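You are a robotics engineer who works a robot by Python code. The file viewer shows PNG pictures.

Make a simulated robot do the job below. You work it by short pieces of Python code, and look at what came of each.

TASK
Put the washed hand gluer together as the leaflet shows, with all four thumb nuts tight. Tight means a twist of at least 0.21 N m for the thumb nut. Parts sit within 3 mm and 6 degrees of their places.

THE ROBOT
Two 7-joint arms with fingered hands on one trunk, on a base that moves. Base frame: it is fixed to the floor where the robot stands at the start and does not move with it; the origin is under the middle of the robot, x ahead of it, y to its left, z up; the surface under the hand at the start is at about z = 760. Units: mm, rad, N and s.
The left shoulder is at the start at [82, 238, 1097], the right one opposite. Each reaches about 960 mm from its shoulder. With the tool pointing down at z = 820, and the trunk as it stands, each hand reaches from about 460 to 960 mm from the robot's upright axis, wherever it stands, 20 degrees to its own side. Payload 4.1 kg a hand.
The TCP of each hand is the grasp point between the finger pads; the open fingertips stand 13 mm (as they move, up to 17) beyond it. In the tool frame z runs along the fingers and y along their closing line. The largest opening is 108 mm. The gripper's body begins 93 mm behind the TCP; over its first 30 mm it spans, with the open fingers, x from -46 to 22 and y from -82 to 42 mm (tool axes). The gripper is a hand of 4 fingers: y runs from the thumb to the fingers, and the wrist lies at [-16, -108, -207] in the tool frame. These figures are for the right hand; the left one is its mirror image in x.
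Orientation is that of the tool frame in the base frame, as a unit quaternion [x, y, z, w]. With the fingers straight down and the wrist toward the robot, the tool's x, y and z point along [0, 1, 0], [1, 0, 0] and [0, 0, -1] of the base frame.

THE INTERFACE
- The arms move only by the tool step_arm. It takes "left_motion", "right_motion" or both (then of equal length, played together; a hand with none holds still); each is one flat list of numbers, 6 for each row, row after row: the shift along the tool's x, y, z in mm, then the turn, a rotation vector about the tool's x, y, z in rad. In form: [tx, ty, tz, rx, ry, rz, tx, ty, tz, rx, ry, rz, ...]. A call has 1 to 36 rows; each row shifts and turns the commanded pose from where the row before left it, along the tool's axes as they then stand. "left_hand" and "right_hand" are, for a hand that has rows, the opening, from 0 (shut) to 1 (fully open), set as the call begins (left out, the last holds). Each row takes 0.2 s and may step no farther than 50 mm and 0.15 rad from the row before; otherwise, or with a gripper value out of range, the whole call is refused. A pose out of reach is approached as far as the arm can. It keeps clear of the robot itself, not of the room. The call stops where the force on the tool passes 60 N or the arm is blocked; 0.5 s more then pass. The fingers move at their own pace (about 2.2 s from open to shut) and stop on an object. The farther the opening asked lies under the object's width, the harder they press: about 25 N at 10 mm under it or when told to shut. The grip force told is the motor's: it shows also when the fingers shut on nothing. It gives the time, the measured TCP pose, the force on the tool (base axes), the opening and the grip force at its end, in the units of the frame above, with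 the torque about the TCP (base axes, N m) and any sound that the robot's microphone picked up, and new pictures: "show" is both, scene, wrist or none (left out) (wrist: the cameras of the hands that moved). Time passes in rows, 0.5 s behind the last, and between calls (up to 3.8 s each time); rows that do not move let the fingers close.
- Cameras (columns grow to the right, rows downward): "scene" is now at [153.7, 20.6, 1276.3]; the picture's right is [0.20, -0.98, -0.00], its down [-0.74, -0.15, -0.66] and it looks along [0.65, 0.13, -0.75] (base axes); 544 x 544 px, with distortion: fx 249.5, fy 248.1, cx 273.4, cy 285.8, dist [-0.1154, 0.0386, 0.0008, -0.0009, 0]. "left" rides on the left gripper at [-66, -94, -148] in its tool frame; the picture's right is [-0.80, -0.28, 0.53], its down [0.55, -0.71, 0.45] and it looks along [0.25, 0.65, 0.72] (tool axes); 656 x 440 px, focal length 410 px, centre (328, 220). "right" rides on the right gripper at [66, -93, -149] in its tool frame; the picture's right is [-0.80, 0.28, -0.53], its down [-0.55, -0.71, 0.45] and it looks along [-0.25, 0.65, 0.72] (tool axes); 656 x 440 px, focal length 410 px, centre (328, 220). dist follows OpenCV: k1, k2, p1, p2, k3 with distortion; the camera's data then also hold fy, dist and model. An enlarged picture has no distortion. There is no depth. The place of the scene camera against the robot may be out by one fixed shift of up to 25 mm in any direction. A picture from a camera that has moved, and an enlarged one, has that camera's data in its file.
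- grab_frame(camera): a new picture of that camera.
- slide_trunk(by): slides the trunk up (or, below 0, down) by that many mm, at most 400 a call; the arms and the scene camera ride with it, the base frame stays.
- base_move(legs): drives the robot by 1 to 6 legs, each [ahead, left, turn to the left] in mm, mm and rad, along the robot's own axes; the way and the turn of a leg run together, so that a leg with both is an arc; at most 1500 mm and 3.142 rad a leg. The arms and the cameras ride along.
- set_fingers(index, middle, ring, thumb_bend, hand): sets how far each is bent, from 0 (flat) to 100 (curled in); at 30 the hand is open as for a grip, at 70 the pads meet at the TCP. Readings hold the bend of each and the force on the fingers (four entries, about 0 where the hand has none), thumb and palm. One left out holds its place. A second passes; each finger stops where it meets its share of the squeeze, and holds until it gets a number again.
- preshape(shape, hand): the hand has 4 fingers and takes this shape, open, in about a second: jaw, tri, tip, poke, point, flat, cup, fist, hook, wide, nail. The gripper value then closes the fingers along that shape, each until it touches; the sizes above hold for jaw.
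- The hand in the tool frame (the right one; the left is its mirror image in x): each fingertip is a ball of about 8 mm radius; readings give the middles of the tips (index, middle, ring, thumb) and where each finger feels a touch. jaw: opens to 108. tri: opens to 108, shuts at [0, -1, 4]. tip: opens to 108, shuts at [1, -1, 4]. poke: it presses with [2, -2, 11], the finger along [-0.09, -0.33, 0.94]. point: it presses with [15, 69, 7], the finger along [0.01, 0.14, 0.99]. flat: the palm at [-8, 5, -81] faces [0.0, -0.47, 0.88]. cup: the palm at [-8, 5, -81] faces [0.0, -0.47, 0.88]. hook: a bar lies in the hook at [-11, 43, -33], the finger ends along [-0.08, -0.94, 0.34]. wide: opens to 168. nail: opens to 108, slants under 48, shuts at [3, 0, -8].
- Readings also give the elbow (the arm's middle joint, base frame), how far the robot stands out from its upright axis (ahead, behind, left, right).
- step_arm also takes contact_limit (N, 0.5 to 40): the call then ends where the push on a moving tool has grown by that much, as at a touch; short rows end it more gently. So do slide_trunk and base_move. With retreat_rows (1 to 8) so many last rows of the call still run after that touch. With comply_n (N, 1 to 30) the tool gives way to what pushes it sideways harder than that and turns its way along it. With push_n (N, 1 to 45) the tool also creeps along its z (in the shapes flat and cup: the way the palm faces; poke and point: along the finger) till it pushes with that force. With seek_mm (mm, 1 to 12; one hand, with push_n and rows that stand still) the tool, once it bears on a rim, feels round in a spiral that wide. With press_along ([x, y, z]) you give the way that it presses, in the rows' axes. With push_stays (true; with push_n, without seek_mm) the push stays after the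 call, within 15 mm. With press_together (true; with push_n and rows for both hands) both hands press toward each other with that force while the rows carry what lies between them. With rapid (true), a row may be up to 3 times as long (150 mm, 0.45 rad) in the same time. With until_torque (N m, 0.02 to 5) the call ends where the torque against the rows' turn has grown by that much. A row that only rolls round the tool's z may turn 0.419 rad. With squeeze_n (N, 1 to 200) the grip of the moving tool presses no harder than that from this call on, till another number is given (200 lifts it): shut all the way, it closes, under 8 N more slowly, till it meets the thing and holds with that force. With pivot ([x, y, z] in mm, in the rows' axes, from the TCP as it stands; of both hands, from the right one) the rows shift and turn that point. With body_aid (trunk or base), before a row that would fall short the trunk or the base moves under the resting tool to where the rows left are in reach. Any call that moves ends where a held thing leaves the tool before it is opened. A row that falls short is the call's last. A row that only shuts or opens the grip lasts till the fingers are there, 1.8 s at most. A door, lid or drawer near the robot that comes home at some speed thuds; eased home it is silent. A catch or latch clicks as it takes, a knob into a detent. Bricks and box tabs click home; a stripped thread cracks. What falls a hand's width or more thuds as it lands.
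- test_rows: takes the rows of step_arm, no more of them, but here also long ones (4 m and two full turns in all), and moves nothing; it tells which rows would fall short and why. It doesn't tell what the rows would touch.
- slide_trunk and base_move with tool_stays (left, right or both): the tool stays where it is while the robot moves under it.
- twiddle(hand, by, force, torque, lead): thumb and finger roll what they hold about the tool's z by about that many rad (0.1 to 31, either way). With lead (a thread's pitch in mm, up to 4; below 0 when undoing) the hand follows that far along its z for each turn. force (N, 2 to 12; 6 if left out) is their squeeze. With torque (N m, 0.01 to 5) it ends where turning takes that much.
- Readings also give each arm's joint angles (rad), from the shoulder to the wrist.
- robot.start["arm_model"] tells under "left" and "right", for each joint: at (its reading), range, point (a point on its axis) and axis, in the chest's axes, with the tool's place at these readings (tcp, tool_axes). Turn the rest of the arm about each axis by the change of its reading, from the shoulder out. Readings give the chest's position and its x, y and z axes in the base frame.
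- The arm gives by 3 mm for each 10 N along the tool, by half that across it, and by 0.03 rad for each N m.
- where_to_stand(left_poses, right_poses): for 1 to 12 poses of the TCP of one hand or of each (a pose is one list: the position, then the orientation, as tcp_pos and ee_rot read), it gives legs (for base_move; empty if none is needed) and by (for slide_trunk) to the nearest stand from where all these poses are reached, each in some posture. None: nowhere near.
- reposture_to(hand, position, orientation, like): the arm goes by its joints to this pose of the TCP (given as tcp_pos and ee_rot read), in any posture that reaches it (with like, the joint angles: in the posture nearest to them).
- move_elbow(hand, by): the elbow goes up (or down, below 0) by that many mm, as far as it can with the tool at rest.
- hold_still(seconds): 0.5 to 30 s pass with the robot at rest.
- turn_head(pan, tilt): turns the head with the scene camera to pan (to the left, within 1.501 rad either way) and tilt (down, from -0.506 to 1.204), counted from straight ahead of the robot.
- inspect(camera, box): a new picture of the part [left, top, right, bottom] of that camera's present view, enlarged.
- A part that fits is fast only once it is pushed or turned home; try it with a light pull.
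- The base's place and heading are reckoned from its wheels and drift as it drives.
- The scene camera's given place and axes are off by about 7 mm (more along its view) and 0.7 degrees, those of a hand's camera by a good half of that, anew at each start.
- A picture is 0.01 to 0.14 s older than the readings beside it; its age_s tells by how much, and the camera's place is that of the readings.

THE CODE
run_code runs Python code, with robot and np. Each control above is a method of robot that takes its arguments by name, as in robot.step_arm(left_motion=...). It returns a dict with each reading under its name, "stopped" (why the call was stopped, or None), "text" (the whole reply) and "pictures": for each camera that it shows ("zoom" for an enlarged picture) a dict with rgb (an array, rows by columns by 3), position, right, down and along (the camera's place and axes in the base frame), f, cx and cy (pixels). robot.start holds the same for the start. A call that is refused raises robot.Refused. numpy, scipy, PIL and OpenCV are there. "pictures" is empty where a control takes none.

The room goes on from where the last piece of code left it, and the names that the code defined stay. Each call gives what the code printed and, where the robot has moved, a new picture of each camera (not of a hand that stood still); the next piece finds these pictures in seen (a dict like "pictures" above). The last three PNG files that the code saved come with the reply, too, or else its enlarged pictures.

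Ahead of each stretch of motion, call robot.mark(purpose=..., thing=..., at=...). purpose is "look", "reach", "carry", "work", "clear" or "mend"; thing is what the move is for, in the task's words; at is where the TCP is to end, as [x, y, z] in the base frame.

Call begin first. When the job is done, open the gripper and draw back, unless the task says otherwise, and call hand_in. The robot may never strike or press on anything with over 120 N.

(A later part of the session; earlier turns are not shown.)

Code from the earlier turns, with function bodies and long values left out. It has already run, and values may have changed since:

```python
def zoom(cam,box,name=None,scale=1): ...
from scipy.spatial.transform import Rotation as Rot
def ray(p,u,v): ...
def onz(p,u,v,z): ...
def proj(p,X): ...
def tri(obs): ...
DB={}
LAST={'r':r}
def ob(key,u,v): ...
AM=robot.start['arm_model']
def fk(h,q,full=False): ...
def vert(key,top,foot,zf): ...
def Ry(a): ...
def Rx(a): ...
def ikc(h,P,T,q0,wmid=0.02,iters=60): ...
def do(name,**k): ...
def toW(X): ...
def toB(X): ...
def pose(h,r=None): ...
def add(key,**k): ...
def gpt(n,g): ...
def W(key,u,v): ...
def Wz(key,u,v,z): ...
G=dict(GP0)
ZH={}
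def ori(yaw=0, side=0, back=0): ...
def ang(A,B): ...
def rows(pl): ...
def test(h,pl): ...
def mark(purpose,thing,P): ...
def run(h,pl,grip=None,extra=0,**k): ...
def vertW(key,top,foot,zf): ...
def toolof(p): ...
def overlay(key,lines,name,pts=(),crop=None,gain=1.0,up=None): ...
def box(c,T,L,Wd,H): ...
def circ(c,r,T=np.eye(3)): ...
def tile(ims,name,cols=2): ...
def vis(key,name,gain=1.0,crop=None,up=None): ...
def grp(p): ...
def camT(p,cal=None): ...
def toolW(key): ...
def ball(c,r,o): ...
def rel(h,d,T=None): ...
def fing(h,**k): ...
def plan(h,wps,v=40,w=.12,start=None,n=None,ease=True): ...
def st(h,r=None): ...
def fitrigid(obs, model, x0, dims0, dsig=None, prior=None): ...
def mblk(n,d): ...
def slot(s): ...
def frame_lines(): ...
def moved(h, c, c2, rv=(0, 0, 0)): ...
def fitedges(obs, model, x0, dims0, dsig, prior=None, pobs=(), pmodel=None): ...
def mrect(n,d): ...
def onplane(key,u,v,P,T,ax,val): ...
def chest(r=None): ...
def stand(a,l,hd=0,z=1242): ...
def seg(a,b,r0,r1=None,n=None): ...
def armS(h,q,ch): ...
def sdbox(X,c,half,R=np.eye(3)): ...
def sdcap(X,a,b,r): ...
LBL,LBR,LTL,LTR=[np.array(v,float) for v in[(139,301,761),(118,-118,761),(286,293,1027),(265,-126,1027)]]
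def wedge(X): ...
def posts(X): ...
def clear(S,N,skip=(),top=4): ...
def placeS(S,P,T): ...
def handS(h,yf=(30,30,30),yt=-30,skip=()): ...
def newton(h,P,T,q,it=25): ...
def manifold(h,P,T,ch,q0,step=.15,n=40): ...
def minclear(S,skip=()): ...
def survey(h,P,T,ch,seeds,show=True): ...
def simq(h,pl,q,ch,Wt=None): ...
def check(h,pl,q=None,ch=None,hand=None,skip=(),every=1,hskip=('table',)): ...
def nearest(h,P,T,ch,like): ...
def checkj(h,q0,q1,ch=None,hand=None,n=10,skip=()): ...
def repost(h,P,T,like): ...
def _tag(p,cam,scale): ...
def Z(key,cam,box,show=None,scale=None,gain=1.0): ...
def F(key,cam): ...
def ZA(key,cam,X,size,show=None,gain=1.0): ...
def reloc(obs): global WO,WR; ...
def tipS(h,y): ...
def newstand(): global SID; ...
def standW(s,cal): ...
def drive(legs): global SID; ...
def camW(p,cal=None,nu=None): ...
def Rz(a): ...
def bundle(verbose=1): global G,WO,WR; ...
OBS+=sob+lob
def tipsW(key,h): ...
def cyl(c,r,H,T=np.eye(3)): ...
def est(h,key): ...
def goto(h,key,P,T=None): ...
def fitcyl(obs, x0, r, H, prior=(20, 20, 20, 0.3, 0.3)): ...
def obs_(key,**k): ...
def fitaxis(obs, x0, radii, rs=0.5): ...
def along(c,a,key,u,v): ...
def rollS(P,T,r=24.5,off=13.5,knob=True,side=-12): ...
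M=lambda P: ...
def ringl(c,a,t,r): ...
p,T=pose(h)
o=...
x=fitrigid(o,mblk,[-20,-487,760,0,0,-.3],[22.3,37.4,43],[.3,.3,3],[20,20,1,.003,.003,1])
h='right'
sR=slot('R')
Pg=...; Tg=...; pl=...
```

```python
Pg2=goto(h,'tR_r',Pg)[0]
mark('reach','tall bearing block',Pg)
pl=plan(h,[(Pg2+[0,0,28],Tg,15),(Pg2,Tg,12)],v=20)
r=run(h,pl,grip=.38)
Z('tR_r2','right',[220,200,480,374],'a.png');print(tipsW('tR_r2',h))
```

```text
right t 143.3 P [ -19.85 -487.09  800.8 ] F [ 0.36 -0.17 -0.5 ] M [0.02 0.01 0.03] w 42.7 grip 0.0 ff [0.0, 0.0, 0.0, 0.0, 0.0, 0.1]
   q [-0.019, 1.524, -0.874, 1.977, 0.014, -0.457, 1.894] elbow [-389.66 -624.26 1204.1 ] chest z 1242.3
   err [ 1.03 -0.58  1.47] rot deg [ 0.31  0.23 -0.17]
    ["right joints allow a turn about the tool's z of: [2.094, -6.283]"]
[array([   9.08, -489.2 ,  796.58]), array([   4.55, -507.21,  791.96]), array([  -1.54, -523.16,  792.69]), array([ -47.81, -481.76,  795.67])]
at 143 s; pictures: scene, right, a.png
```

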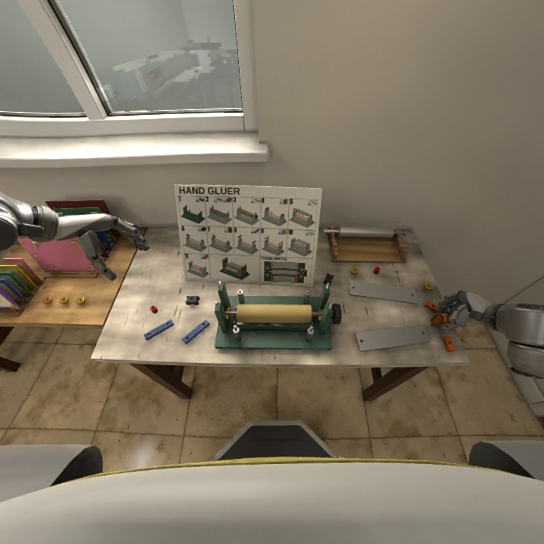

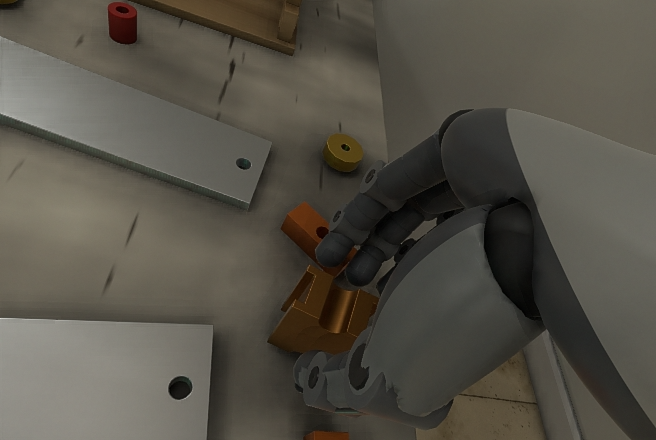

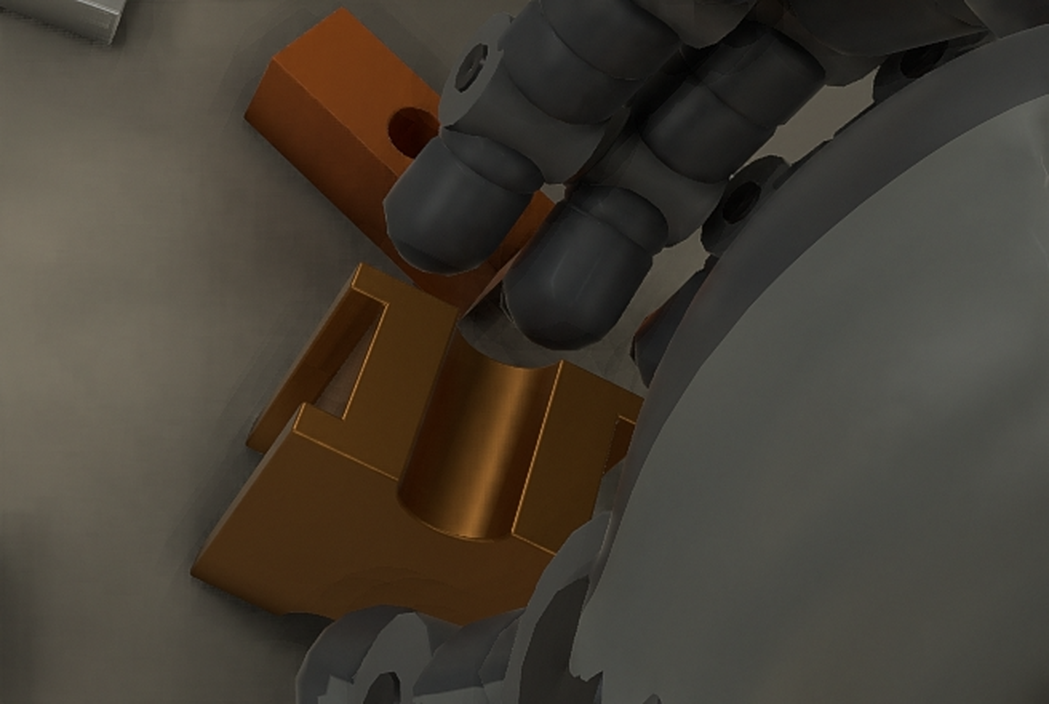

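```python
r=run(h,plan(h,[rel(h,[-.6,0,-3.2])],v=10))
r=fing(h,index=72,middle=72,thumb_bend=72)
Z('tR_r3','right',[220,200,480,374],'a.png');print(tipsW('tR_r3',h))
```

```text
right t 143.7 P [ -21.3  -487.85  797.3 ] F [ 0.03 -0.89  0.1 ] M [0.02 0.01 0.  ] w 42.7 grip 0.0 ff [0.0, 0.0, 0.0, 0.0, 0.1, 0.0]
   q [-0.024, 1.517, -0.871, 1.972, 0.007, -0.457, 1.894] elbow [-392.43 -620.24 1196.3 ] chest z 1242.3
   err [-0.85 -0.76 -0.3 ] rot deg [-0.05  0.1   0.01]
    ["right joints allow a turn about the tool's z of: [2.094, -6.283]"]
right t 145.0 P [ -20.96 -487.57  797.7 ] F [-1.42 -0.23  3.  ] M [ 0.04 -0.02 -0.06] w 20.3 grip 16.8 ff [7.7, 8.4, 0.0, 0.1, 17.9, 0.1]
   q [-0.024, 1.518, -0.871, 1.974, 0.007, -0.457, 1.894] elbow [-391.87 -625.   1198.1 ] chest z 1242.4
   right_touch [[10.9, 14.8, 5.6], [-9.1, 14.9, 5.5], None, [-0.3, -8.1, 5.0]]
   bend [59.0, 60.0, 55.0, 70.0] tips [[11.0, 19.8, 6.4], [-9.5, 20.7, 5.8], [-27.7, 27.7, 0.0], [0.3, -13.1, 5.6]]
[array([   0.98, -482.81,  794.55]), array([  -4.  , -502.37,  790.8 ]), array([  -2.79, -522.6 ,  792.61]), array([ -33.59, -483.46,  793.14])]
at 145 s; pictures: scene, right, a.png
```

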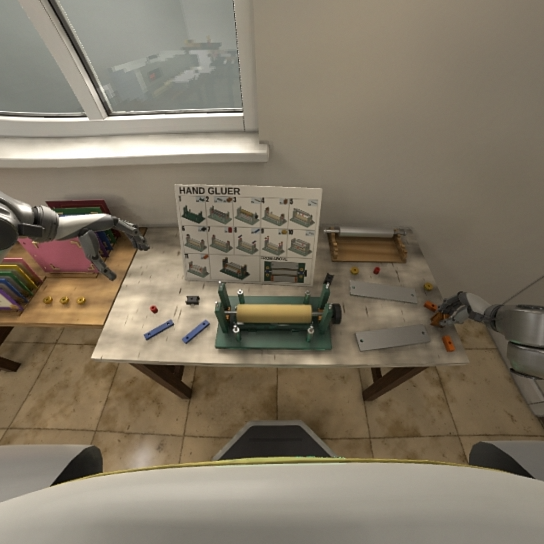

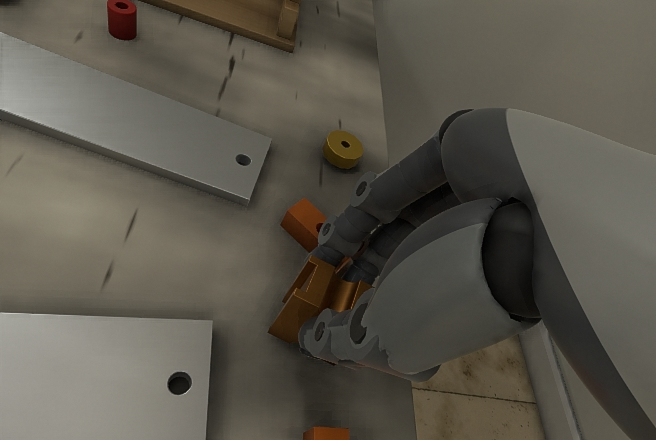

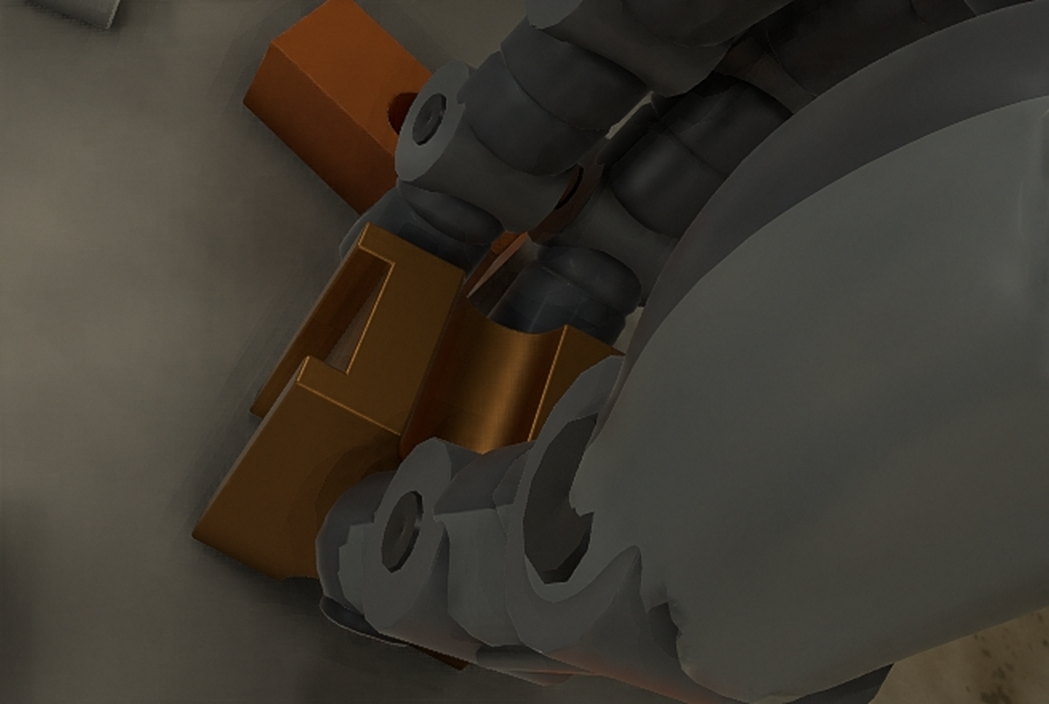

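```python
p,T=pose(h);cb=np.array([-21,-488,760])+Tg[:,1]*3.2
Pi,Ti=moved(h,cb,np.r_[sR,906],(0,0,16.7+89.5));print(Pi)
mark('carry','tall bearing block',Pi)
pl2=plan(h,[(p+[0,0,40],T,25),((25,-400,905),ori(15,-12)),((20,-270,945),ori(65,-12)),(Pi+[0,-55,6],Ti),(Pi,Ti,15)],v=40,w=.14)
r=run(h,pl2)
ZA('i_r','right',np.r_[sR,915],170,'a.png',gain=1.3)
ZA('i_s','scene',np.r_[sR,915],55,'b.png')
ZA('i_l','left',np.r_[sR,915],70,'c.png')
```

```text
[ -14.43 -130.61  943.7 ]
right t 149.6 P [ -14.55 -128.09  940.  ] F [ 0.12  0.5  -2.7 ] M [-0.01 -0.    0.  ] w 20.2 grip 16.4 ff [8.2, 8.5, 0.0, 0.1, 16.5, 0.0]
   q [1.267, 1.152, -1.457, 2.189, 1.866, -0.752, -0.414] elbow [-123.92 -515.58 1263.9 ] chest z 1245.4
   right_touch [[11.1, 16.3, 5.8], [-8.6, 15.3, 7.2], None, [-0.1, -6.3, 5.1]]
   err [-0.11  2.52 -3.7 ] rot deg [-0.32 -0.14  0.22]
    ["right joints allow a turn about the tool's z of: [2.793, -3.142]"]
at 150 s; pictures: scene, right, a.png, b.png, c.png
```

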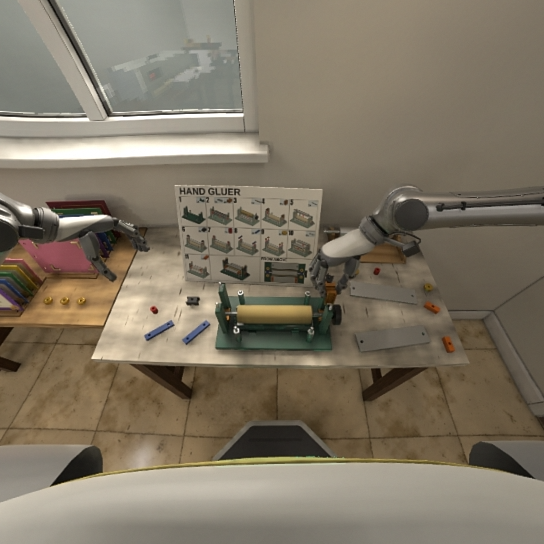

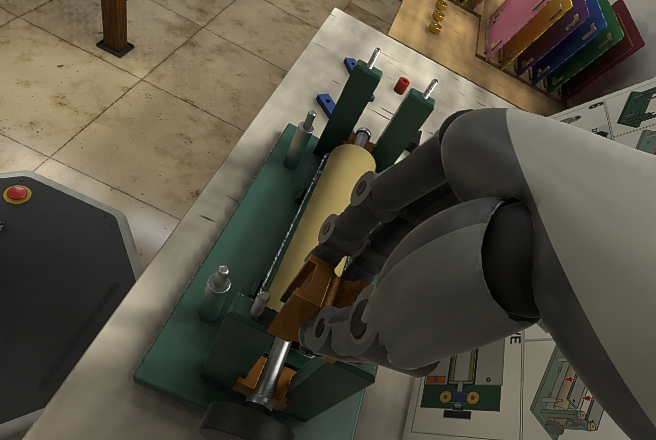

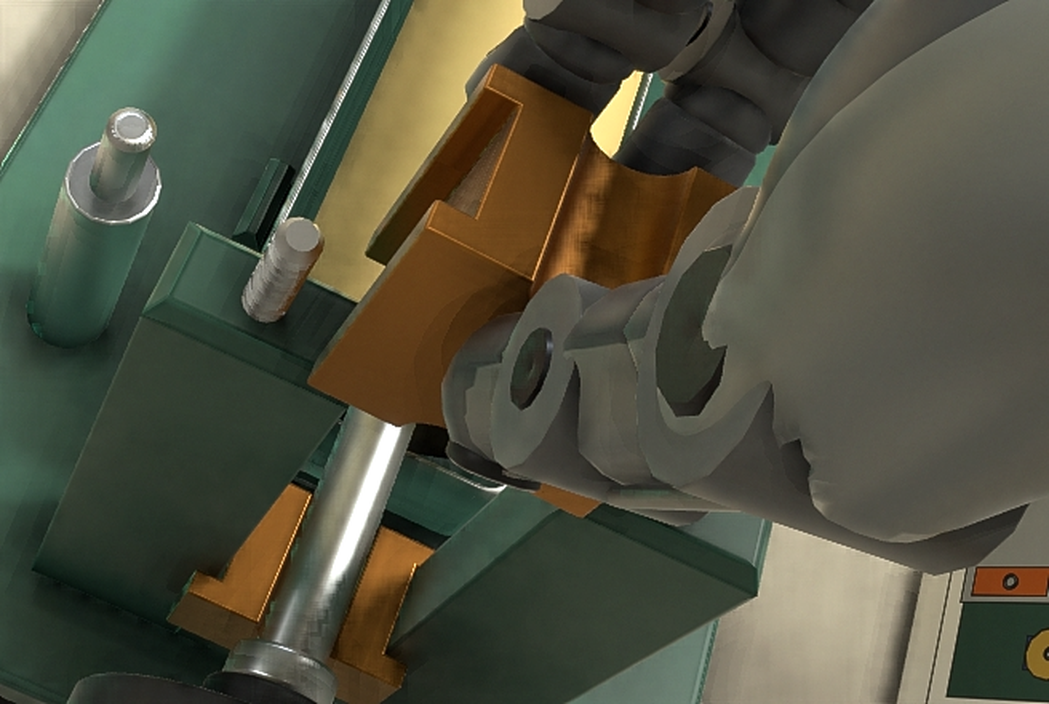

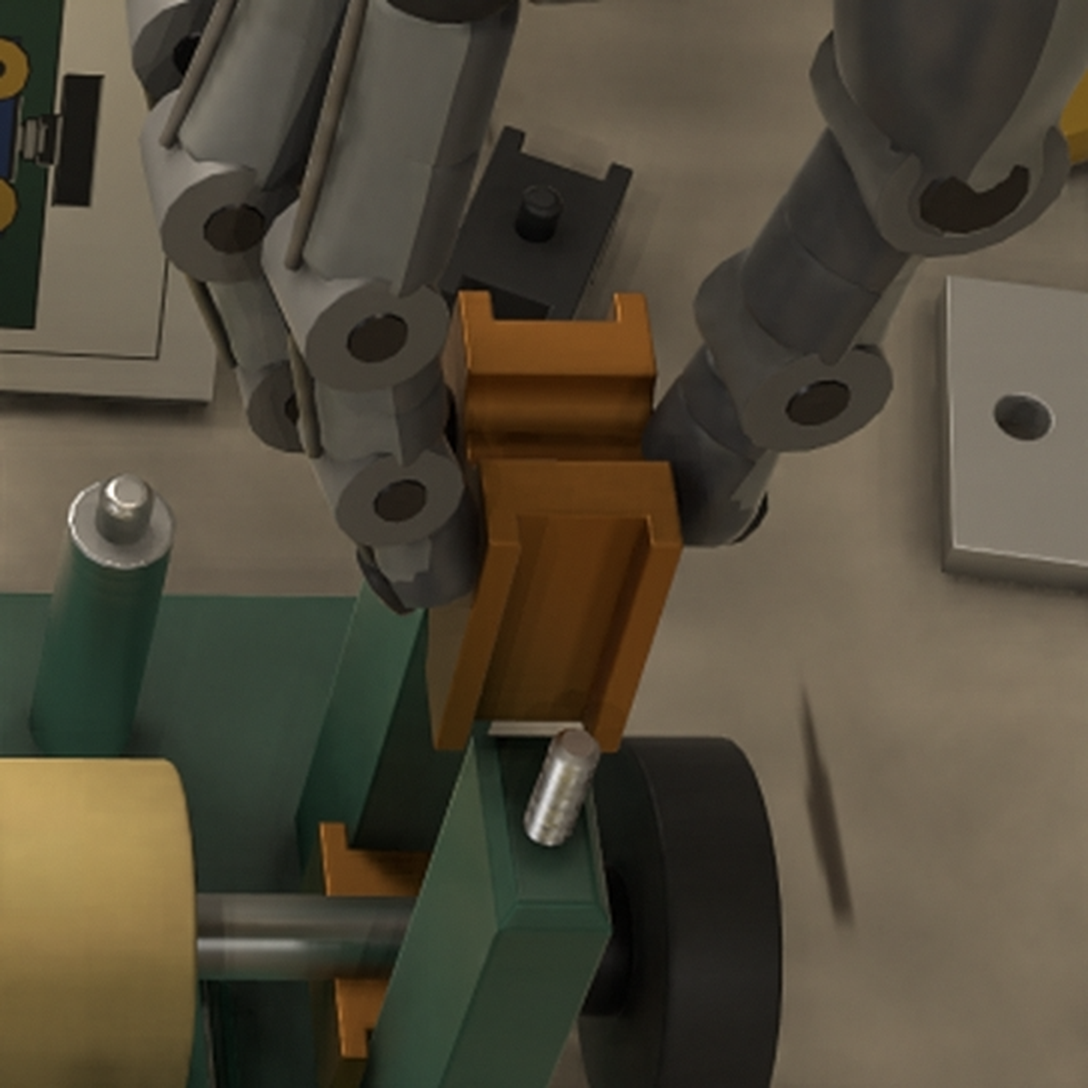

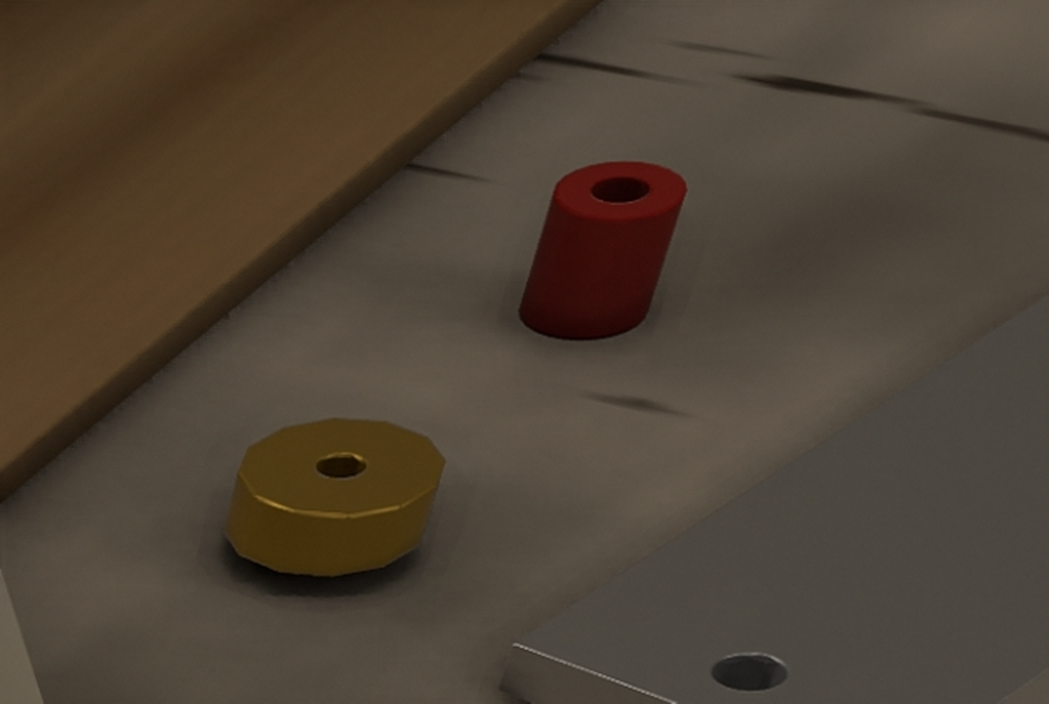

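```python
add('i_r',stud_RF=(301,236),pin_RF=(131,127),pcham_RFo=(141,316),pcham_RFi=(190,222),picham_RFo=(346,405),pcham_RBo=(757,595),pfoot_RFo=(34,570))
add('i_s',stud_RF=(577,745),pin_RB=(127,489),pcham_RFo=(610,926),pcham_RFi=(498,927),p1a=(1024,417),blackR=(540,199))
bundle(1)
o=obs_('i_s',BLt=(459,291),BRt=(644,294),FLt=(487,543),FRt=(682,545),FLb=(435,749),FRb=(617,752))+obs_('i_r',FLt=(495,65),FRt=(427,225),FRb=(307,383),FLb=(365,255),BRb=(585,517))
x=fitrigid(o,mblk,[-14,-127,903,0,0,0],[37.4,22.3,44.5],[.3,.3,3]);print(slot('R'),np.degrees(G['gyaw']))
```

```text
d3 [-0.83  0.21 -3.43] +- [0.39 0.51 0.76]
{'gx': -12.8, 'gy': 7.6, 'gyaw': -0.0087, 'zb': 775.6, 'sz': 918.3} rms 0.26
pos [ -15.9  -126.01  900.24] rot deg [-2.06  0.69 -1.23] dims [37.38 21.9  45.94] 
  sd [0.16 0.17 0.33] [0.26 0.3  0.31] res [0.06 0.56 0.4  0.38 0.53 0.17 0.29 0.14 0.94 1.58 0.8 ]
[ -13.97 -127.41] -0.49918198963612376
at 150 s; pictures: none, as the robot has not moved
```

```python
o=obs_('i_s',BLt=(459,291),BRt=(644,294),FLt=(487,543),FRt=(682,545),FLb=(435,749),FRb=(617,752))+obs_('i_r',FLt=(495,65),FRt=(427,225),FRb=(307,383),BRb=(585,517))
x=fitrigid(o,mblk,[-14,-127,903,0,0,0],[37.4,22.1,45],[.3,.3,1])
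R=Rot.from_rotvec(x[3:6]).as_matrix();L=box(x[:3],R,x[6],x[7],x[8])
overlay('i_r',L,'a.png',gain=1.3);overlay('i_s',L,'b.png')
```

```text
pos [ -16.2  -125.58  901.31] rot deg [-1.46  1.28 -1.47] dims [37.56 22.25 44.67] 
  sd [0.19 0.19 0.35] [0.29 0.35 0.31] res [0.11 0.3  0.21 0.22 0.19 0.32 0.17 0.25 0.13 0.55]
at 150 s; pictures: a.png, b.png
```

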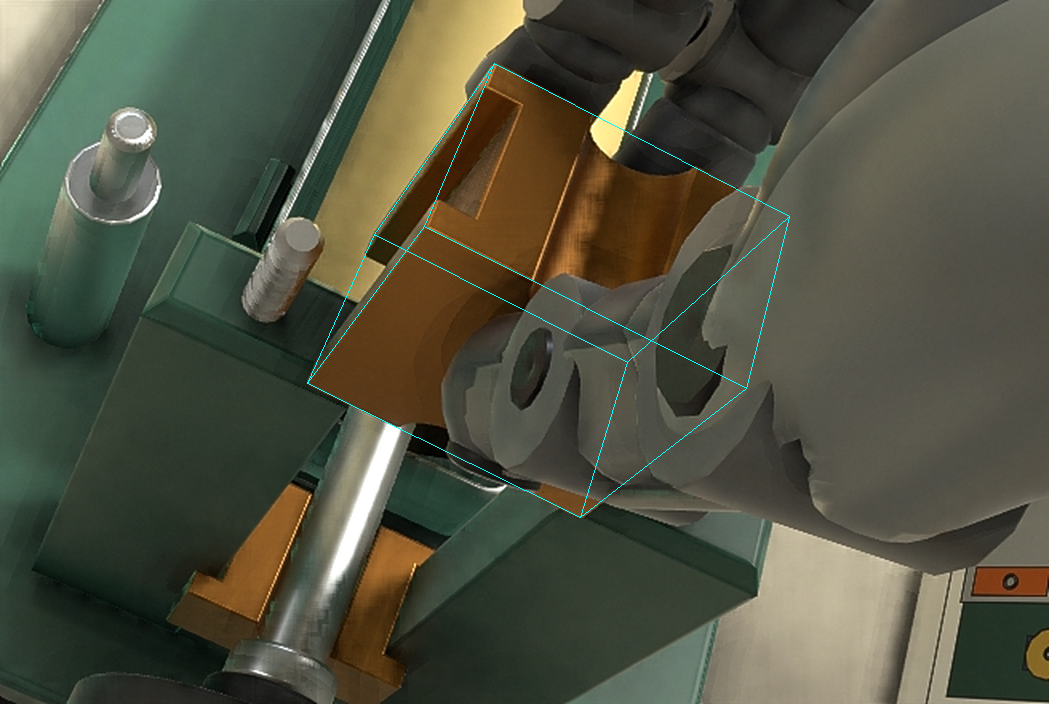

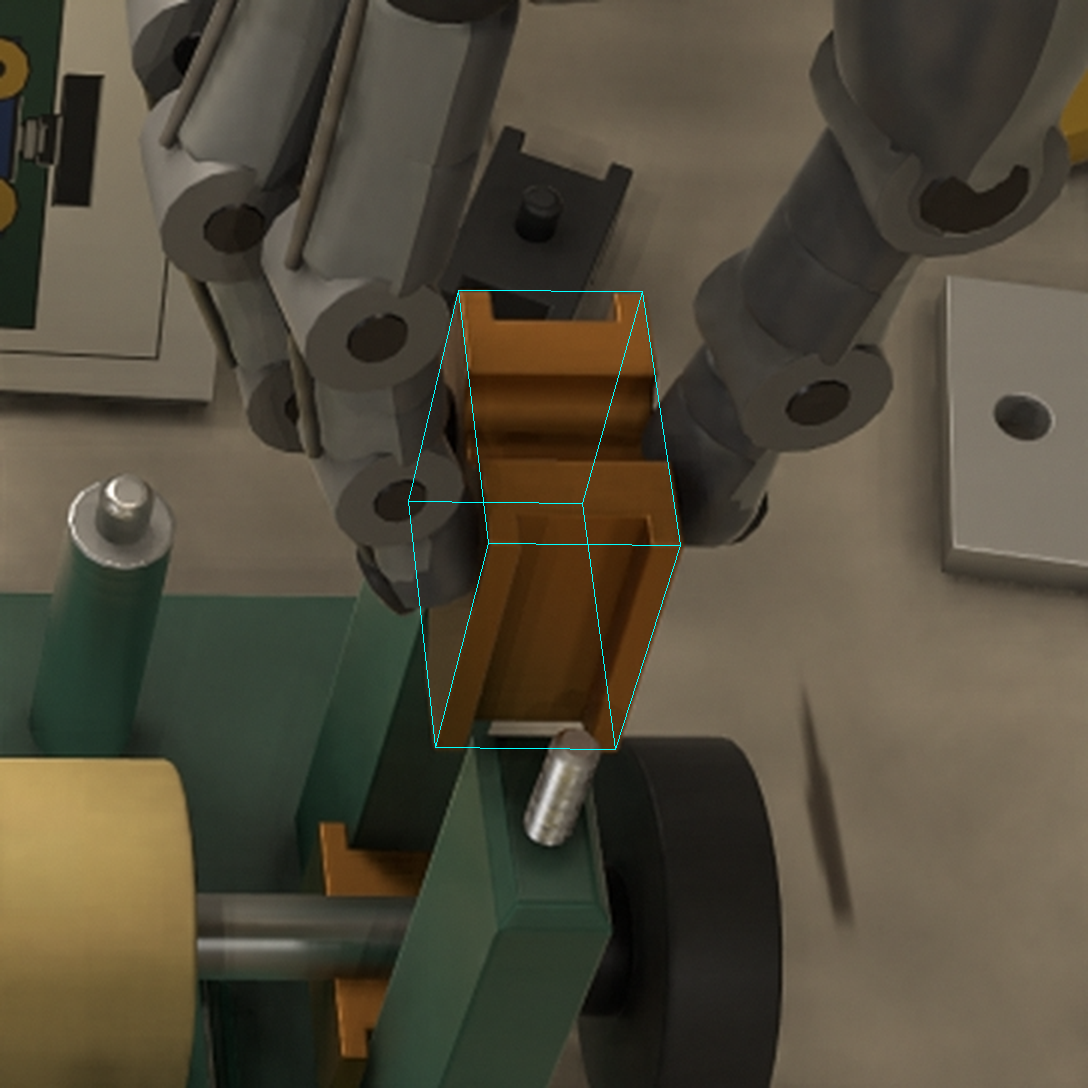

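```python
sR=slot('R')
P1,T1=moved(h,x[:3],np.r_[sR,900],(1.46,-1.28,.97))
mark('carry','tall bearing block',P1+[0,0,-85.4])
pl=plan(h,[(P1,T1)],v=4,w=.03,ease=False)
pl+=[(P1+[0,0,-d],T1) for d in (2,4.5,7,10,14)+tuple(np.arange(19,86,5))+(87,)]
r=run(h,pl,contact_limit=3.5)
ZA('i_r','right',np.r_[sR,840],170,'a.png',gain=1.3)
ZA('i_s','scene',np.r_[sR,850],55,'b.png')
```

```text
STOPPED: stopped in row 22 (right hand): the force on the tool changed by as much as was asked; the commanded pose now lies on the row's line, as far along as the tool got
right t 154.9 P [ -14.15 -131.74  854.2 ] F [-0.06 -0.85 -1.  ] M [-0.01  0.02  0.04] w 20.2 grip 16.4 ff [8.1, 8.6, 0.0, 0.0, 17.0, 0.0]
   q [1.136, 1.072, -1.529, 2.089, 1.756, -0.654, -0.517] elbow [-119.67 -507.25 1212.5 ] chest z 1245.1
   right_touch [[10.3, 15.9, 6.1], [-9.3, 15.3, 7.0], None, [0.0, -6.9, 5.0]]
   err [-1.02 -0.91  2.56] rot deg [-0.14 -0.05 -0.18]
    ["right joints allow a turn about the tool's z of: [2.793, -2.967]", "stopped in row 22 (right hand): the force on the tool changed by as much as was asked; the commanded pose now lies on the row's line, as far along as the tool got"]
at 155 s; pictures: scene, right, a.png, b.png
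```

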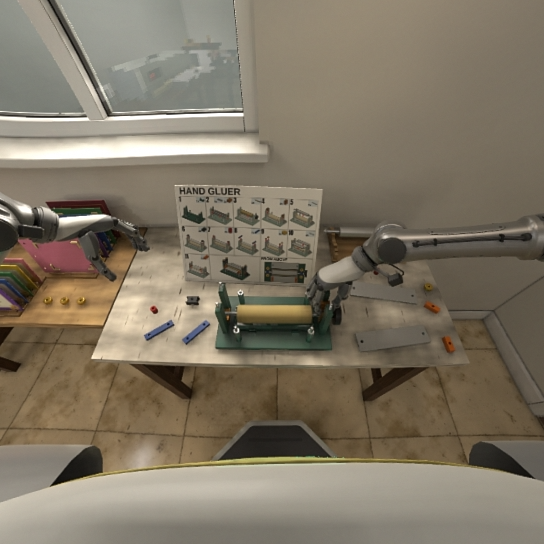

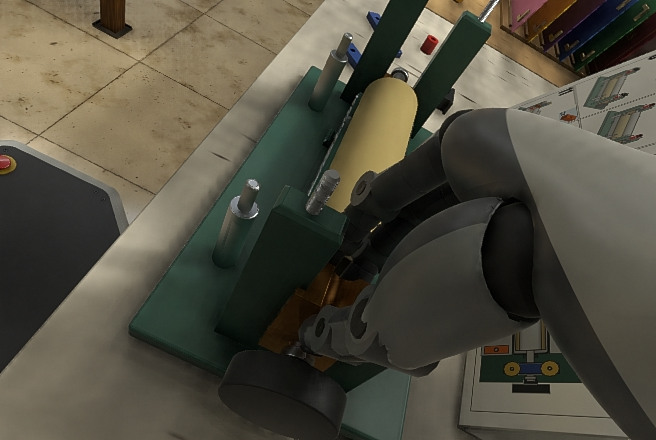

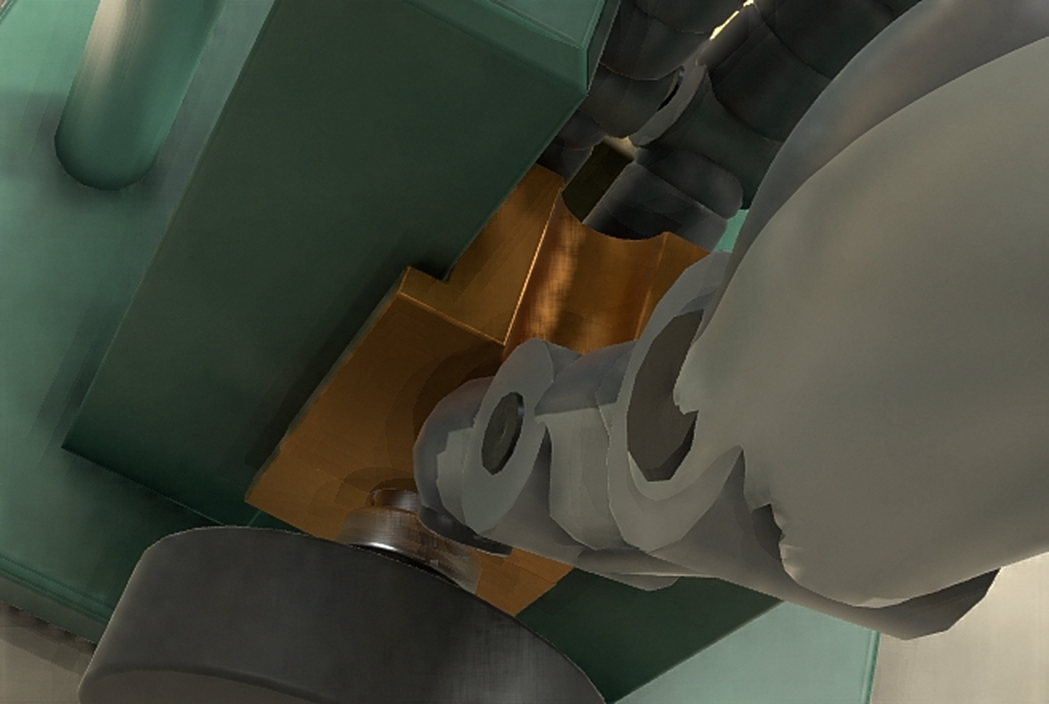

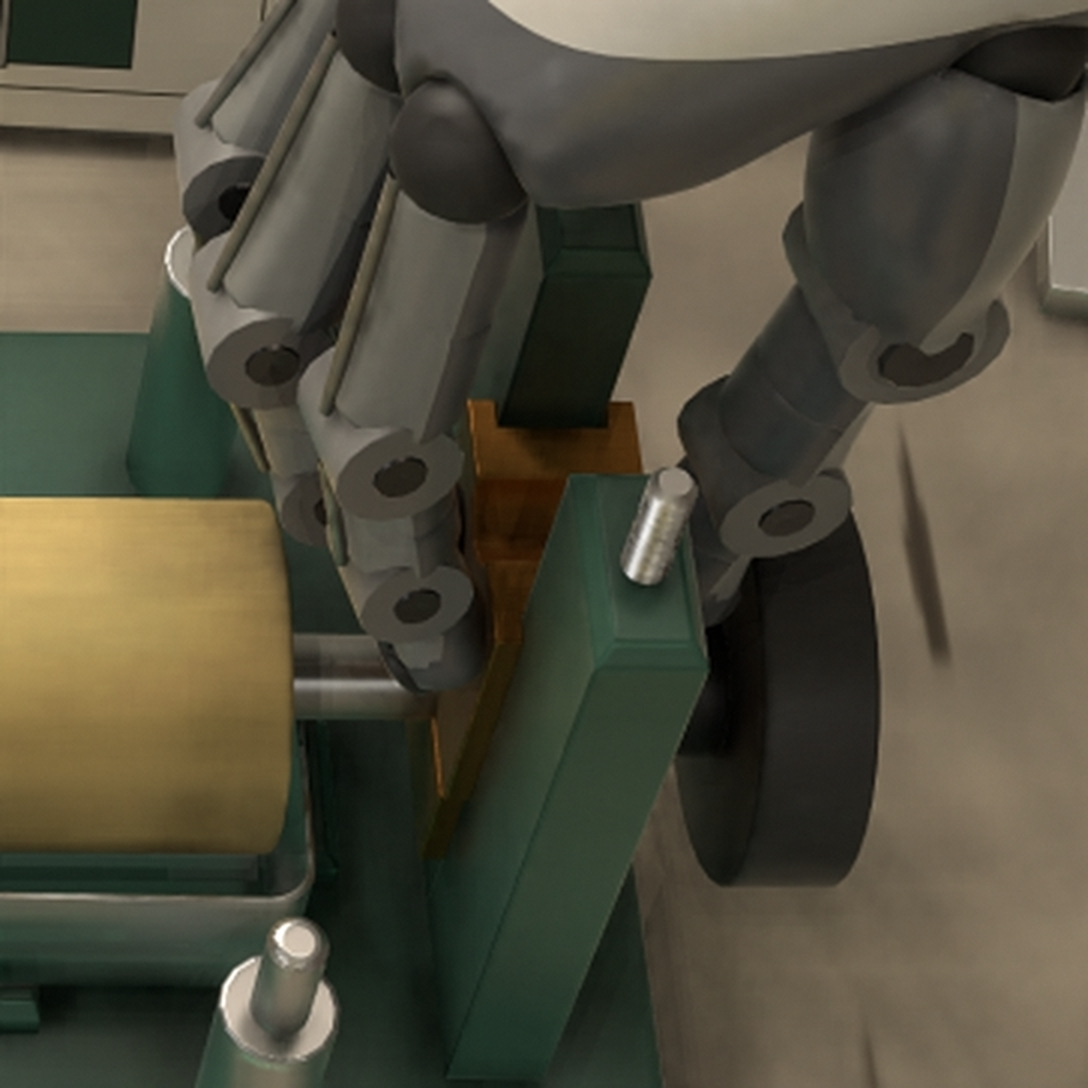

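```python
print(AM['left']['range']); print(LBL,LBR,LTL,LTR); print(chest())
print([k for k in DB])
print(sorted({(o[0],o[1]) for o in OBS if o[1].startswith(('tall','nutA','nutB','wedge','stand'))}))
```

```text
[[-1.15192, 2.96706], [-0.40143, 2.56563], [-2.56563, 2.56563], [0.03491, 2.51327], [-2.86234, 2.86234], [-2.00713, 2.00713], [-3.00197, 3.00197]]
[139. 301. 761.] [ 118. -118.  761.] [ 286.  293. 1027.] [ 265. -126. 1027.]
(array([-480.47,   -3.04, 1245.1 ]), array([[ 1.  , -0.01,  0.  ],
       [ 0.01,  1.  ,  0.  ],
       [-0.  , -0.  ,  1.  ]]))
['s1_gl', 's1_gr', 's1_left', 'l0_a', 'r0_a', 's2_gl', 's2_gr', 's3_gl', 's3_gr', 's3_tray', 'l3_blk', 'l3_tray', 's3_small', 's3_roll', 's3_right', 'r3_roll', 's3', 'l3', 'r3', 't', 'l4', 's4', 'l4_far', 'l4_blk', 's4_hand', 'tmp', 'l4_tray', 's4_tray', 'l4_st', 'l5', 's5', 'l6', 's6', 'l7', 's7', 'l8', 's8', 'l8r', 'l8z', 's8z', 'l9', 's9', 'l10', 'l11', 's11', 'l11a', 's11g', 'l11b', 'l12', 's12', 'l13', 's13', 'l13a', 'l13b', 'l14', 's14', 's14f', 's15', 'tipshape', 'r16', 'r16a', 'r16b', 'r16c', 'r17', 's17', '_', 's17g', 'r17a', 'l17', 'r17b', 'r18', 'r19', 'r20', 'r21', 'r21b', 's21', 'r22', 's23', 'r23', 'r23f', 'r24', 's24', 'r25', 's25', 'r26', 'r27', 's27', 'r27b', 'r28', 'r29', 'r30', 's30', 'r30a', 's31', 'r31', 'r31a', 'r31b', 'r32', 's32', 'r32a', 'r32b', 'l32', 'r32c', 'y_s', 'y_l', 'y_r', 'y_l2', 'y_r2', 'tR_r', 'tR_s', 'tR_r2', 'tR_r3', 'i_r', 'i_s', 'i_l']
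[('l17', 'tallFLb'), ('l3_blk', 'tallBLb'), ('l3_blk', 'tallBRt'), ('l3_blk', 'tallFLb'), ('l3_blk', 'tallFLt'), ('l4_blk', 'standBL'), ('l4_blk', 'tallBLb'), ('l4_blk', 'tallBRt'), ('l4_blk', 'tallFLb'), ('l4_blk', 'tallFLt'), ('l4_far', 'nutA'), ('l4_far', 'nutB'), ('l4_st', 'wedgeL'), ('l5', 'standBL'), ('l5', 'tallBLb'), ('l5', 'tallFLb'), ('l6', 'standBL'), ('l6', 'tallFLb'), ('r0_a', 'standBR'), ('r16a', 'wedgeR'), ('r17a', 'nutB'), ('r17a', 'standBR'), ('r17a', 'wedgeR'), ('r17b', 'nutA'), ('r17b', 'standBL'), ('r21b', 'nutA'), ('r21b', 'standBL'), ('r21b', 'tallFLb'), ('r21b', 'wedgeL')]
at 155 s; pictures: none, as the robot has not moved
```

```python
overlay('l4_far',[],'a.png',gain=1.3);overlay('r21b',[],'b.png',gain=1.5);overlay('l5',[],'c.png',gain=1.2)
```

```text
at 155 s; pictures: a.png, b.png, c.png
```

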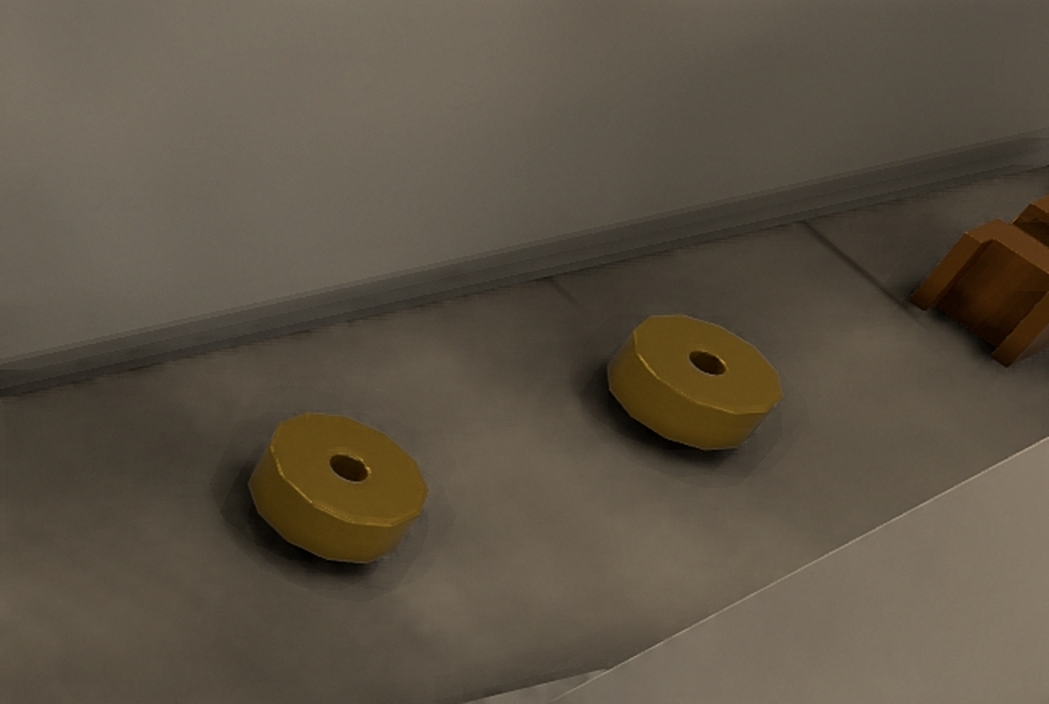

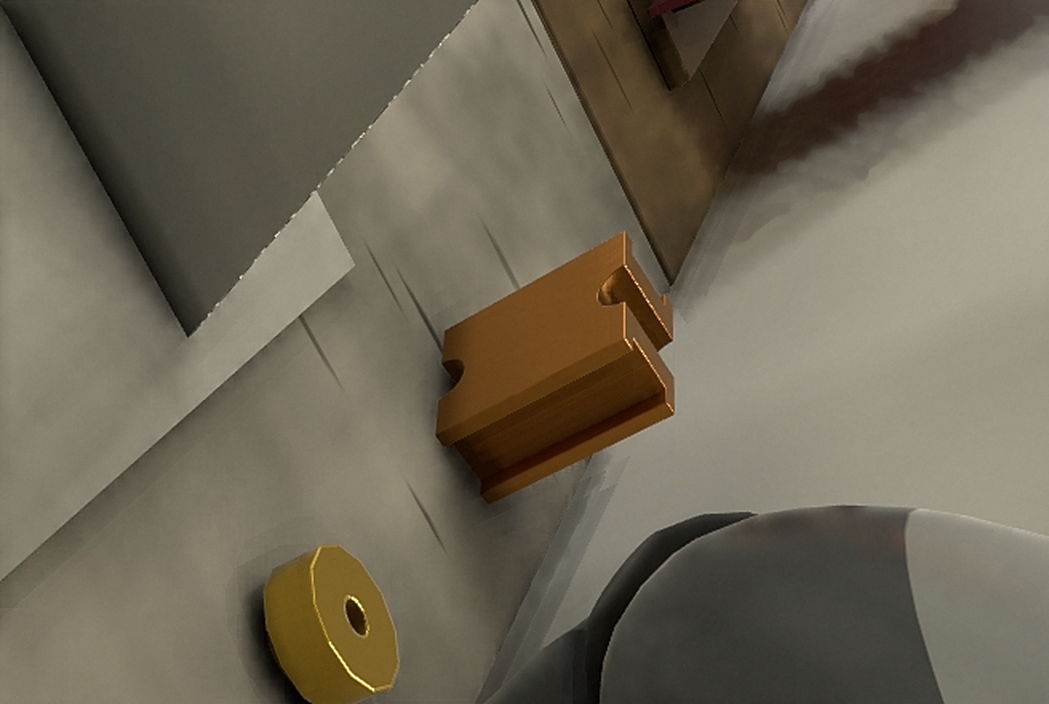

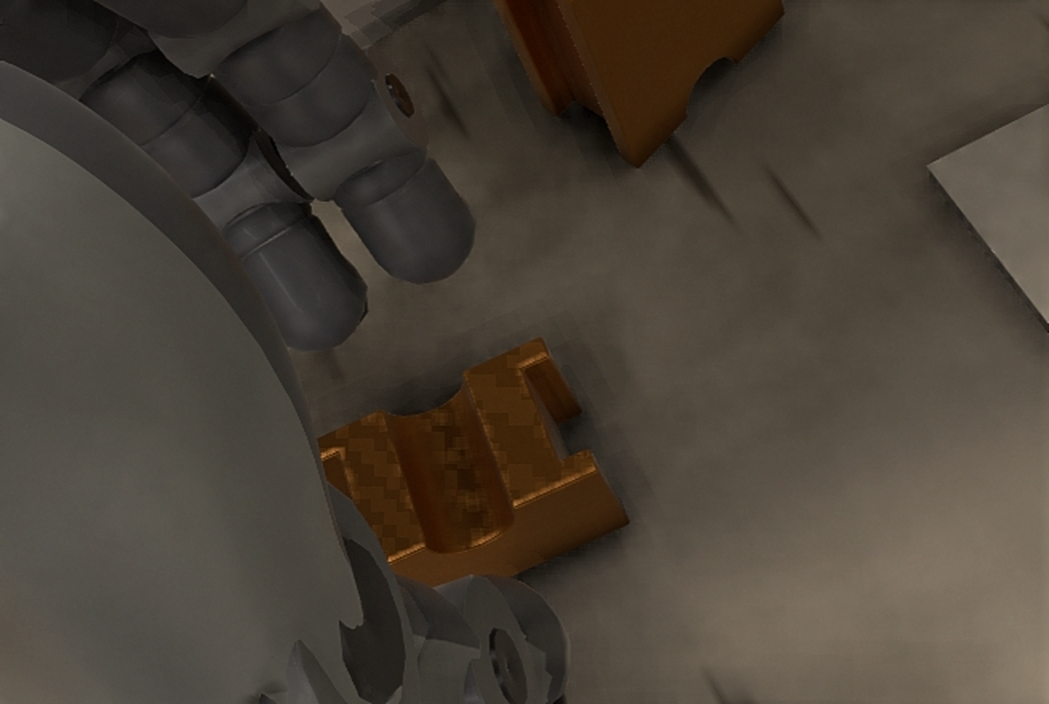

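```python
o=[(k,n[4:],u,v) for k,n,u,v in OBS if n.startswith('tall')]+obs_('r21b',FLt=(624,232),FRt=(628,337),FRb=(436,433),BRb=(487,503),BRt=(674,414))
x=fitrigid(o,mblk,[374,314,760,0,0,.33],[22.3,37.4,44.6],[.2,.2,.3],[20,20,.5,.003,.003,1]);xtL=x
yawL=np.degrees(x[5]);h='left'
H,HN=handS(h,(21,21,21),-21)
for dy in(0,):
  for sd in(20,30,40,50,60):
    row=[]
    for bk in(-5,0,5,10,15,20,25,30):
        T=ori(yawL+dy,sd,bk);P=np.r_[x[:2],792]-T@[1,0,4]
        c=clear(placeS(H,P,T),HN,('table',),1)[0];row.append('%3d %s/%s'%(c[0],c[1][:3],c[2][:3]))
    print(sd,' | '.join(row))
```

```text
pos [374.09 312.78 759.97] rot deg [-0.3   0.7  19.22] dims [21.4  37.44 44.76] 
  sd [0.11 0.11 0.13] [0.14 0.14 0.26] res [0.71 1.47 0.48 1.53 0.46 1.04 0.18 0.23 0.28 0.39 1.53 0.09 0.53 0.63 0.25 0.3  0.49 0.59]
20 -12 ind/wal |  -8 ind/wal |  -5 ind/wal |  -8 cam/lea | -11 cam/lea | -13 cam/lea | -15 pal/lea | -21 pal/lea
30 -10 ind/wal |  -8 cam/lea | -14 cam/lea | -18 cam/lea | -21 cam/lea | -22 cam/lea | -22 cam/lea | -21 cam/lea
40  -7 ind/wal |  -4 ind/wal |  -1 cam/lea | -12 cam/lea | -18 cam/lea | -17 cam/lea | -17 cam/lea | -18 cam/lea
50  -6 ind/wal |  -2 ind/wal |   2 ind/wal |   4 ind/wal |   1 cam/lea |  -9 cam/lea | -12 cam/lea | -13 cam/lea
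60  -4 ind/wal |   0 ind/wal |   3 ind/wal |   5 ind/wal |   7 ind/wal |   8 ind/wal |  -3 cam/lea |  -9 cam/lea
at 155 s; pictures: none, as the robot has not moved
```

```python
Rb=Rz(xtL[5]);cL=np.r_[xtL[:2],782.3]
blkL=lambda X:sdbox(X,cL,[11.2,18.7,22.3],Rb)
for yw in(5,-5,-15,-25):
  print('yaw',yw)
  for sd in(10,20,30,40,50):
    row=[]
    for bk in(0,5,10,15,20,25):
        T=ori(yw,sd,bk);best=(-99,)
        for dl in(0,3,6):
          for dy in(-4,-2,0,2,4,6):
            P=np.r_[xtL[:2]+[0,dl],793]-T@[1,dy,4];S=placeS(handS(h,(24,24,24),-34)[0],P,T)
            cb=(blkL(S[:,:3])-S[:,3]).min();c=minclear(S,('table','yellow','silver','rack','posts','pages'))
            best=max(best,(min(cb,c),dl,dy,S))
        c=clear(best[3],HN if len(HN)==len(best[3]) else handS(h,(24,24,24),-34)[1],('table',),1)[0]
        row.append('%4.1f(%d,%d) %s/%s'%(best[0],best[1],best[2],c[1][:3],c[2][:3]))
    print(' ',sd,' | '.join(row))
```

```text
yaw 5
  10 -7.3(6,6) ind/wal | -9.5(6,0) ind/wal | -10.8(0,-4) cam/lea | -15.6(0,-4) cam/lea | -18.9(0,-4) cam/lea | -19.1(6,6) cam/lea
  20 -10.2(6,4) cam/lea | -12.4(0,-2) cam/lea | -16.8(0,-4) cam/lea | -17.0(6,6) cam/lea | -14.3(6,6) cam/lea | -13.1(6,6) cam/lea
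  30 -6.0(6,6) ind/wal | -2.2(6,6) ind/wal | -1.6(6,4) cam/lea | -7.1(6,-4) cam/lea | -9.6(6,6) cam/lea | -8.6(6,6) cam/lea
  40 -5.4(6,6) ind/wal | -1.6(6,6) ind/wal |  0.4(6,4) ind/wal |  1.4(6,2) ind/wal |  2.1(6,2) ind/wal |  1.2(6,-2) cam/lea
  50 -4.8(6,6) ind/wal | -1.1(6,6) ind/wal |  0.9(6,4) ind/wal |  1.7(6,2) ind/wal |  2.7(6,2) ind/wal |  4.1(6,0) ind/wal
yaw -5
  10 -12.1(6,4) cam/lea | -14.1(0,-2) cam/lea | -18.8(0,-4) cam/lea | -14.6(6,6) cam/lea | -11.5(6,6) cam/lea | -9.8(6,6) cam/lea
  20 -10.6(6,6) rin/wal | -6.7(6,6) rin/wal | -5.9(6,6) cam/lea | -7.1(6,6) cam/lea | -7.1(6,6) cam/lea | -6.6(6,6) cam/lea
  30 -11.1(6,6) rin/wal | -7.2(6,6) rin/wal | -4.0(6,6) rin/wal | -2.1(6,4) rin/wal | -0.4(6,2) mid/wal |  1.2(6,0) mid/wal
  40 -11.4(6,6) rin/wal | -7.5(6,6) rin/wal | -3.4(6,6) mid/wal | -1.4(6,4) mid/wal |  0.5(6,2) mid/wal |  1.0(6,0) mid/wal
  50 -11.5(6,6) rin/wal | -7.7(6,6) rin/wal | -3.6(6,6) rin/wal | -1.4(6,4) mid/wal |  0.7(6,2) mid/wal |  1.5(6,2) mid/wal
yaw -15
  10 -15.6(6,6) rin/wal | -11.8(6,6) rin/wal | -7.8(6,6) cam/lea | -6.3(6,4) cam/lea | -4.9(6,2) cam/lea | -4.2(6,0) cam/lea
  20 -17.2(6,6) rin/wal | -13.5(6,6) rin/wal | -9.6(6,6) rin/wal | -7.2(6,6) rin/wal | -5.1(6,2) rin/wal | -3.8(6,0) rin/wal
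  30 -19.0(6,6) rin/wal | -14.9(6,6) rin/wal | -11.1(6,6) rin/wal | -7.1(6,6) rin/wal | -4.8(6,4) rin/wal | -2.8(6,2) rin/wal
  40 -21.5(6,6) pal/wal | -15.8(6,6) rin/wal | -12.1(6,6) rin/wal | -8.2(6,6) rin/wal | -5.3(6,6) rin/wal | -3.3(6,4) rin/wal
  50 -23.4(6,6) pal/wal | -16.4(6,6) rin/wal | -12.7(6,6) rin/wal | -8.9(6,6) rin/wal | -4.8(6,6) rin/wal | -2.4(6,4) rin/wal
yaw -25
  10 -19.8(6,6) rin/wal | -16.4(6,6) rin/wal | -12.7(6,6) rin/wal | -8.9(0,6) rin/wal | -7.4(0,4) rin/wal | -6.8(0,0) rin/wal
  20 -24.5(6,6) rin/wal | -19.2(6,6) rin/wal | -15.7(6,6) rin/wal | -12.0(6,6) rin/wal | -9.7(0,6) rin/wal | -7.5(6,2) rin/wal
  30 -30.0(6,6) pal/wal | -22.7(6,6) rin/wal | -18.0(6,6) rin/wal | -14.4(6,6) rin/wal | -10.6(6,6) rin/wal | -8.0(6,6) rin/wal
  40 -34.7(6,6) pal/wal | -27.1(6,6) pal/wal | -19.9(6,6) rin/wal | -16.2(6,6) rin/wal | -12.5(6,6) rin/wal | -8.6(6,6) rin/wal
  50 -38.3(6,6) pal/wal | -30.7(6,6) pal/wal | -23.0(6,6) pal/wal | -17.3(6,6) rin/wal | -13.7(6,6) rin/wal | -9.8(6,6) rin/wal
at 155 s; pictures: none, as the robot has not moved
```

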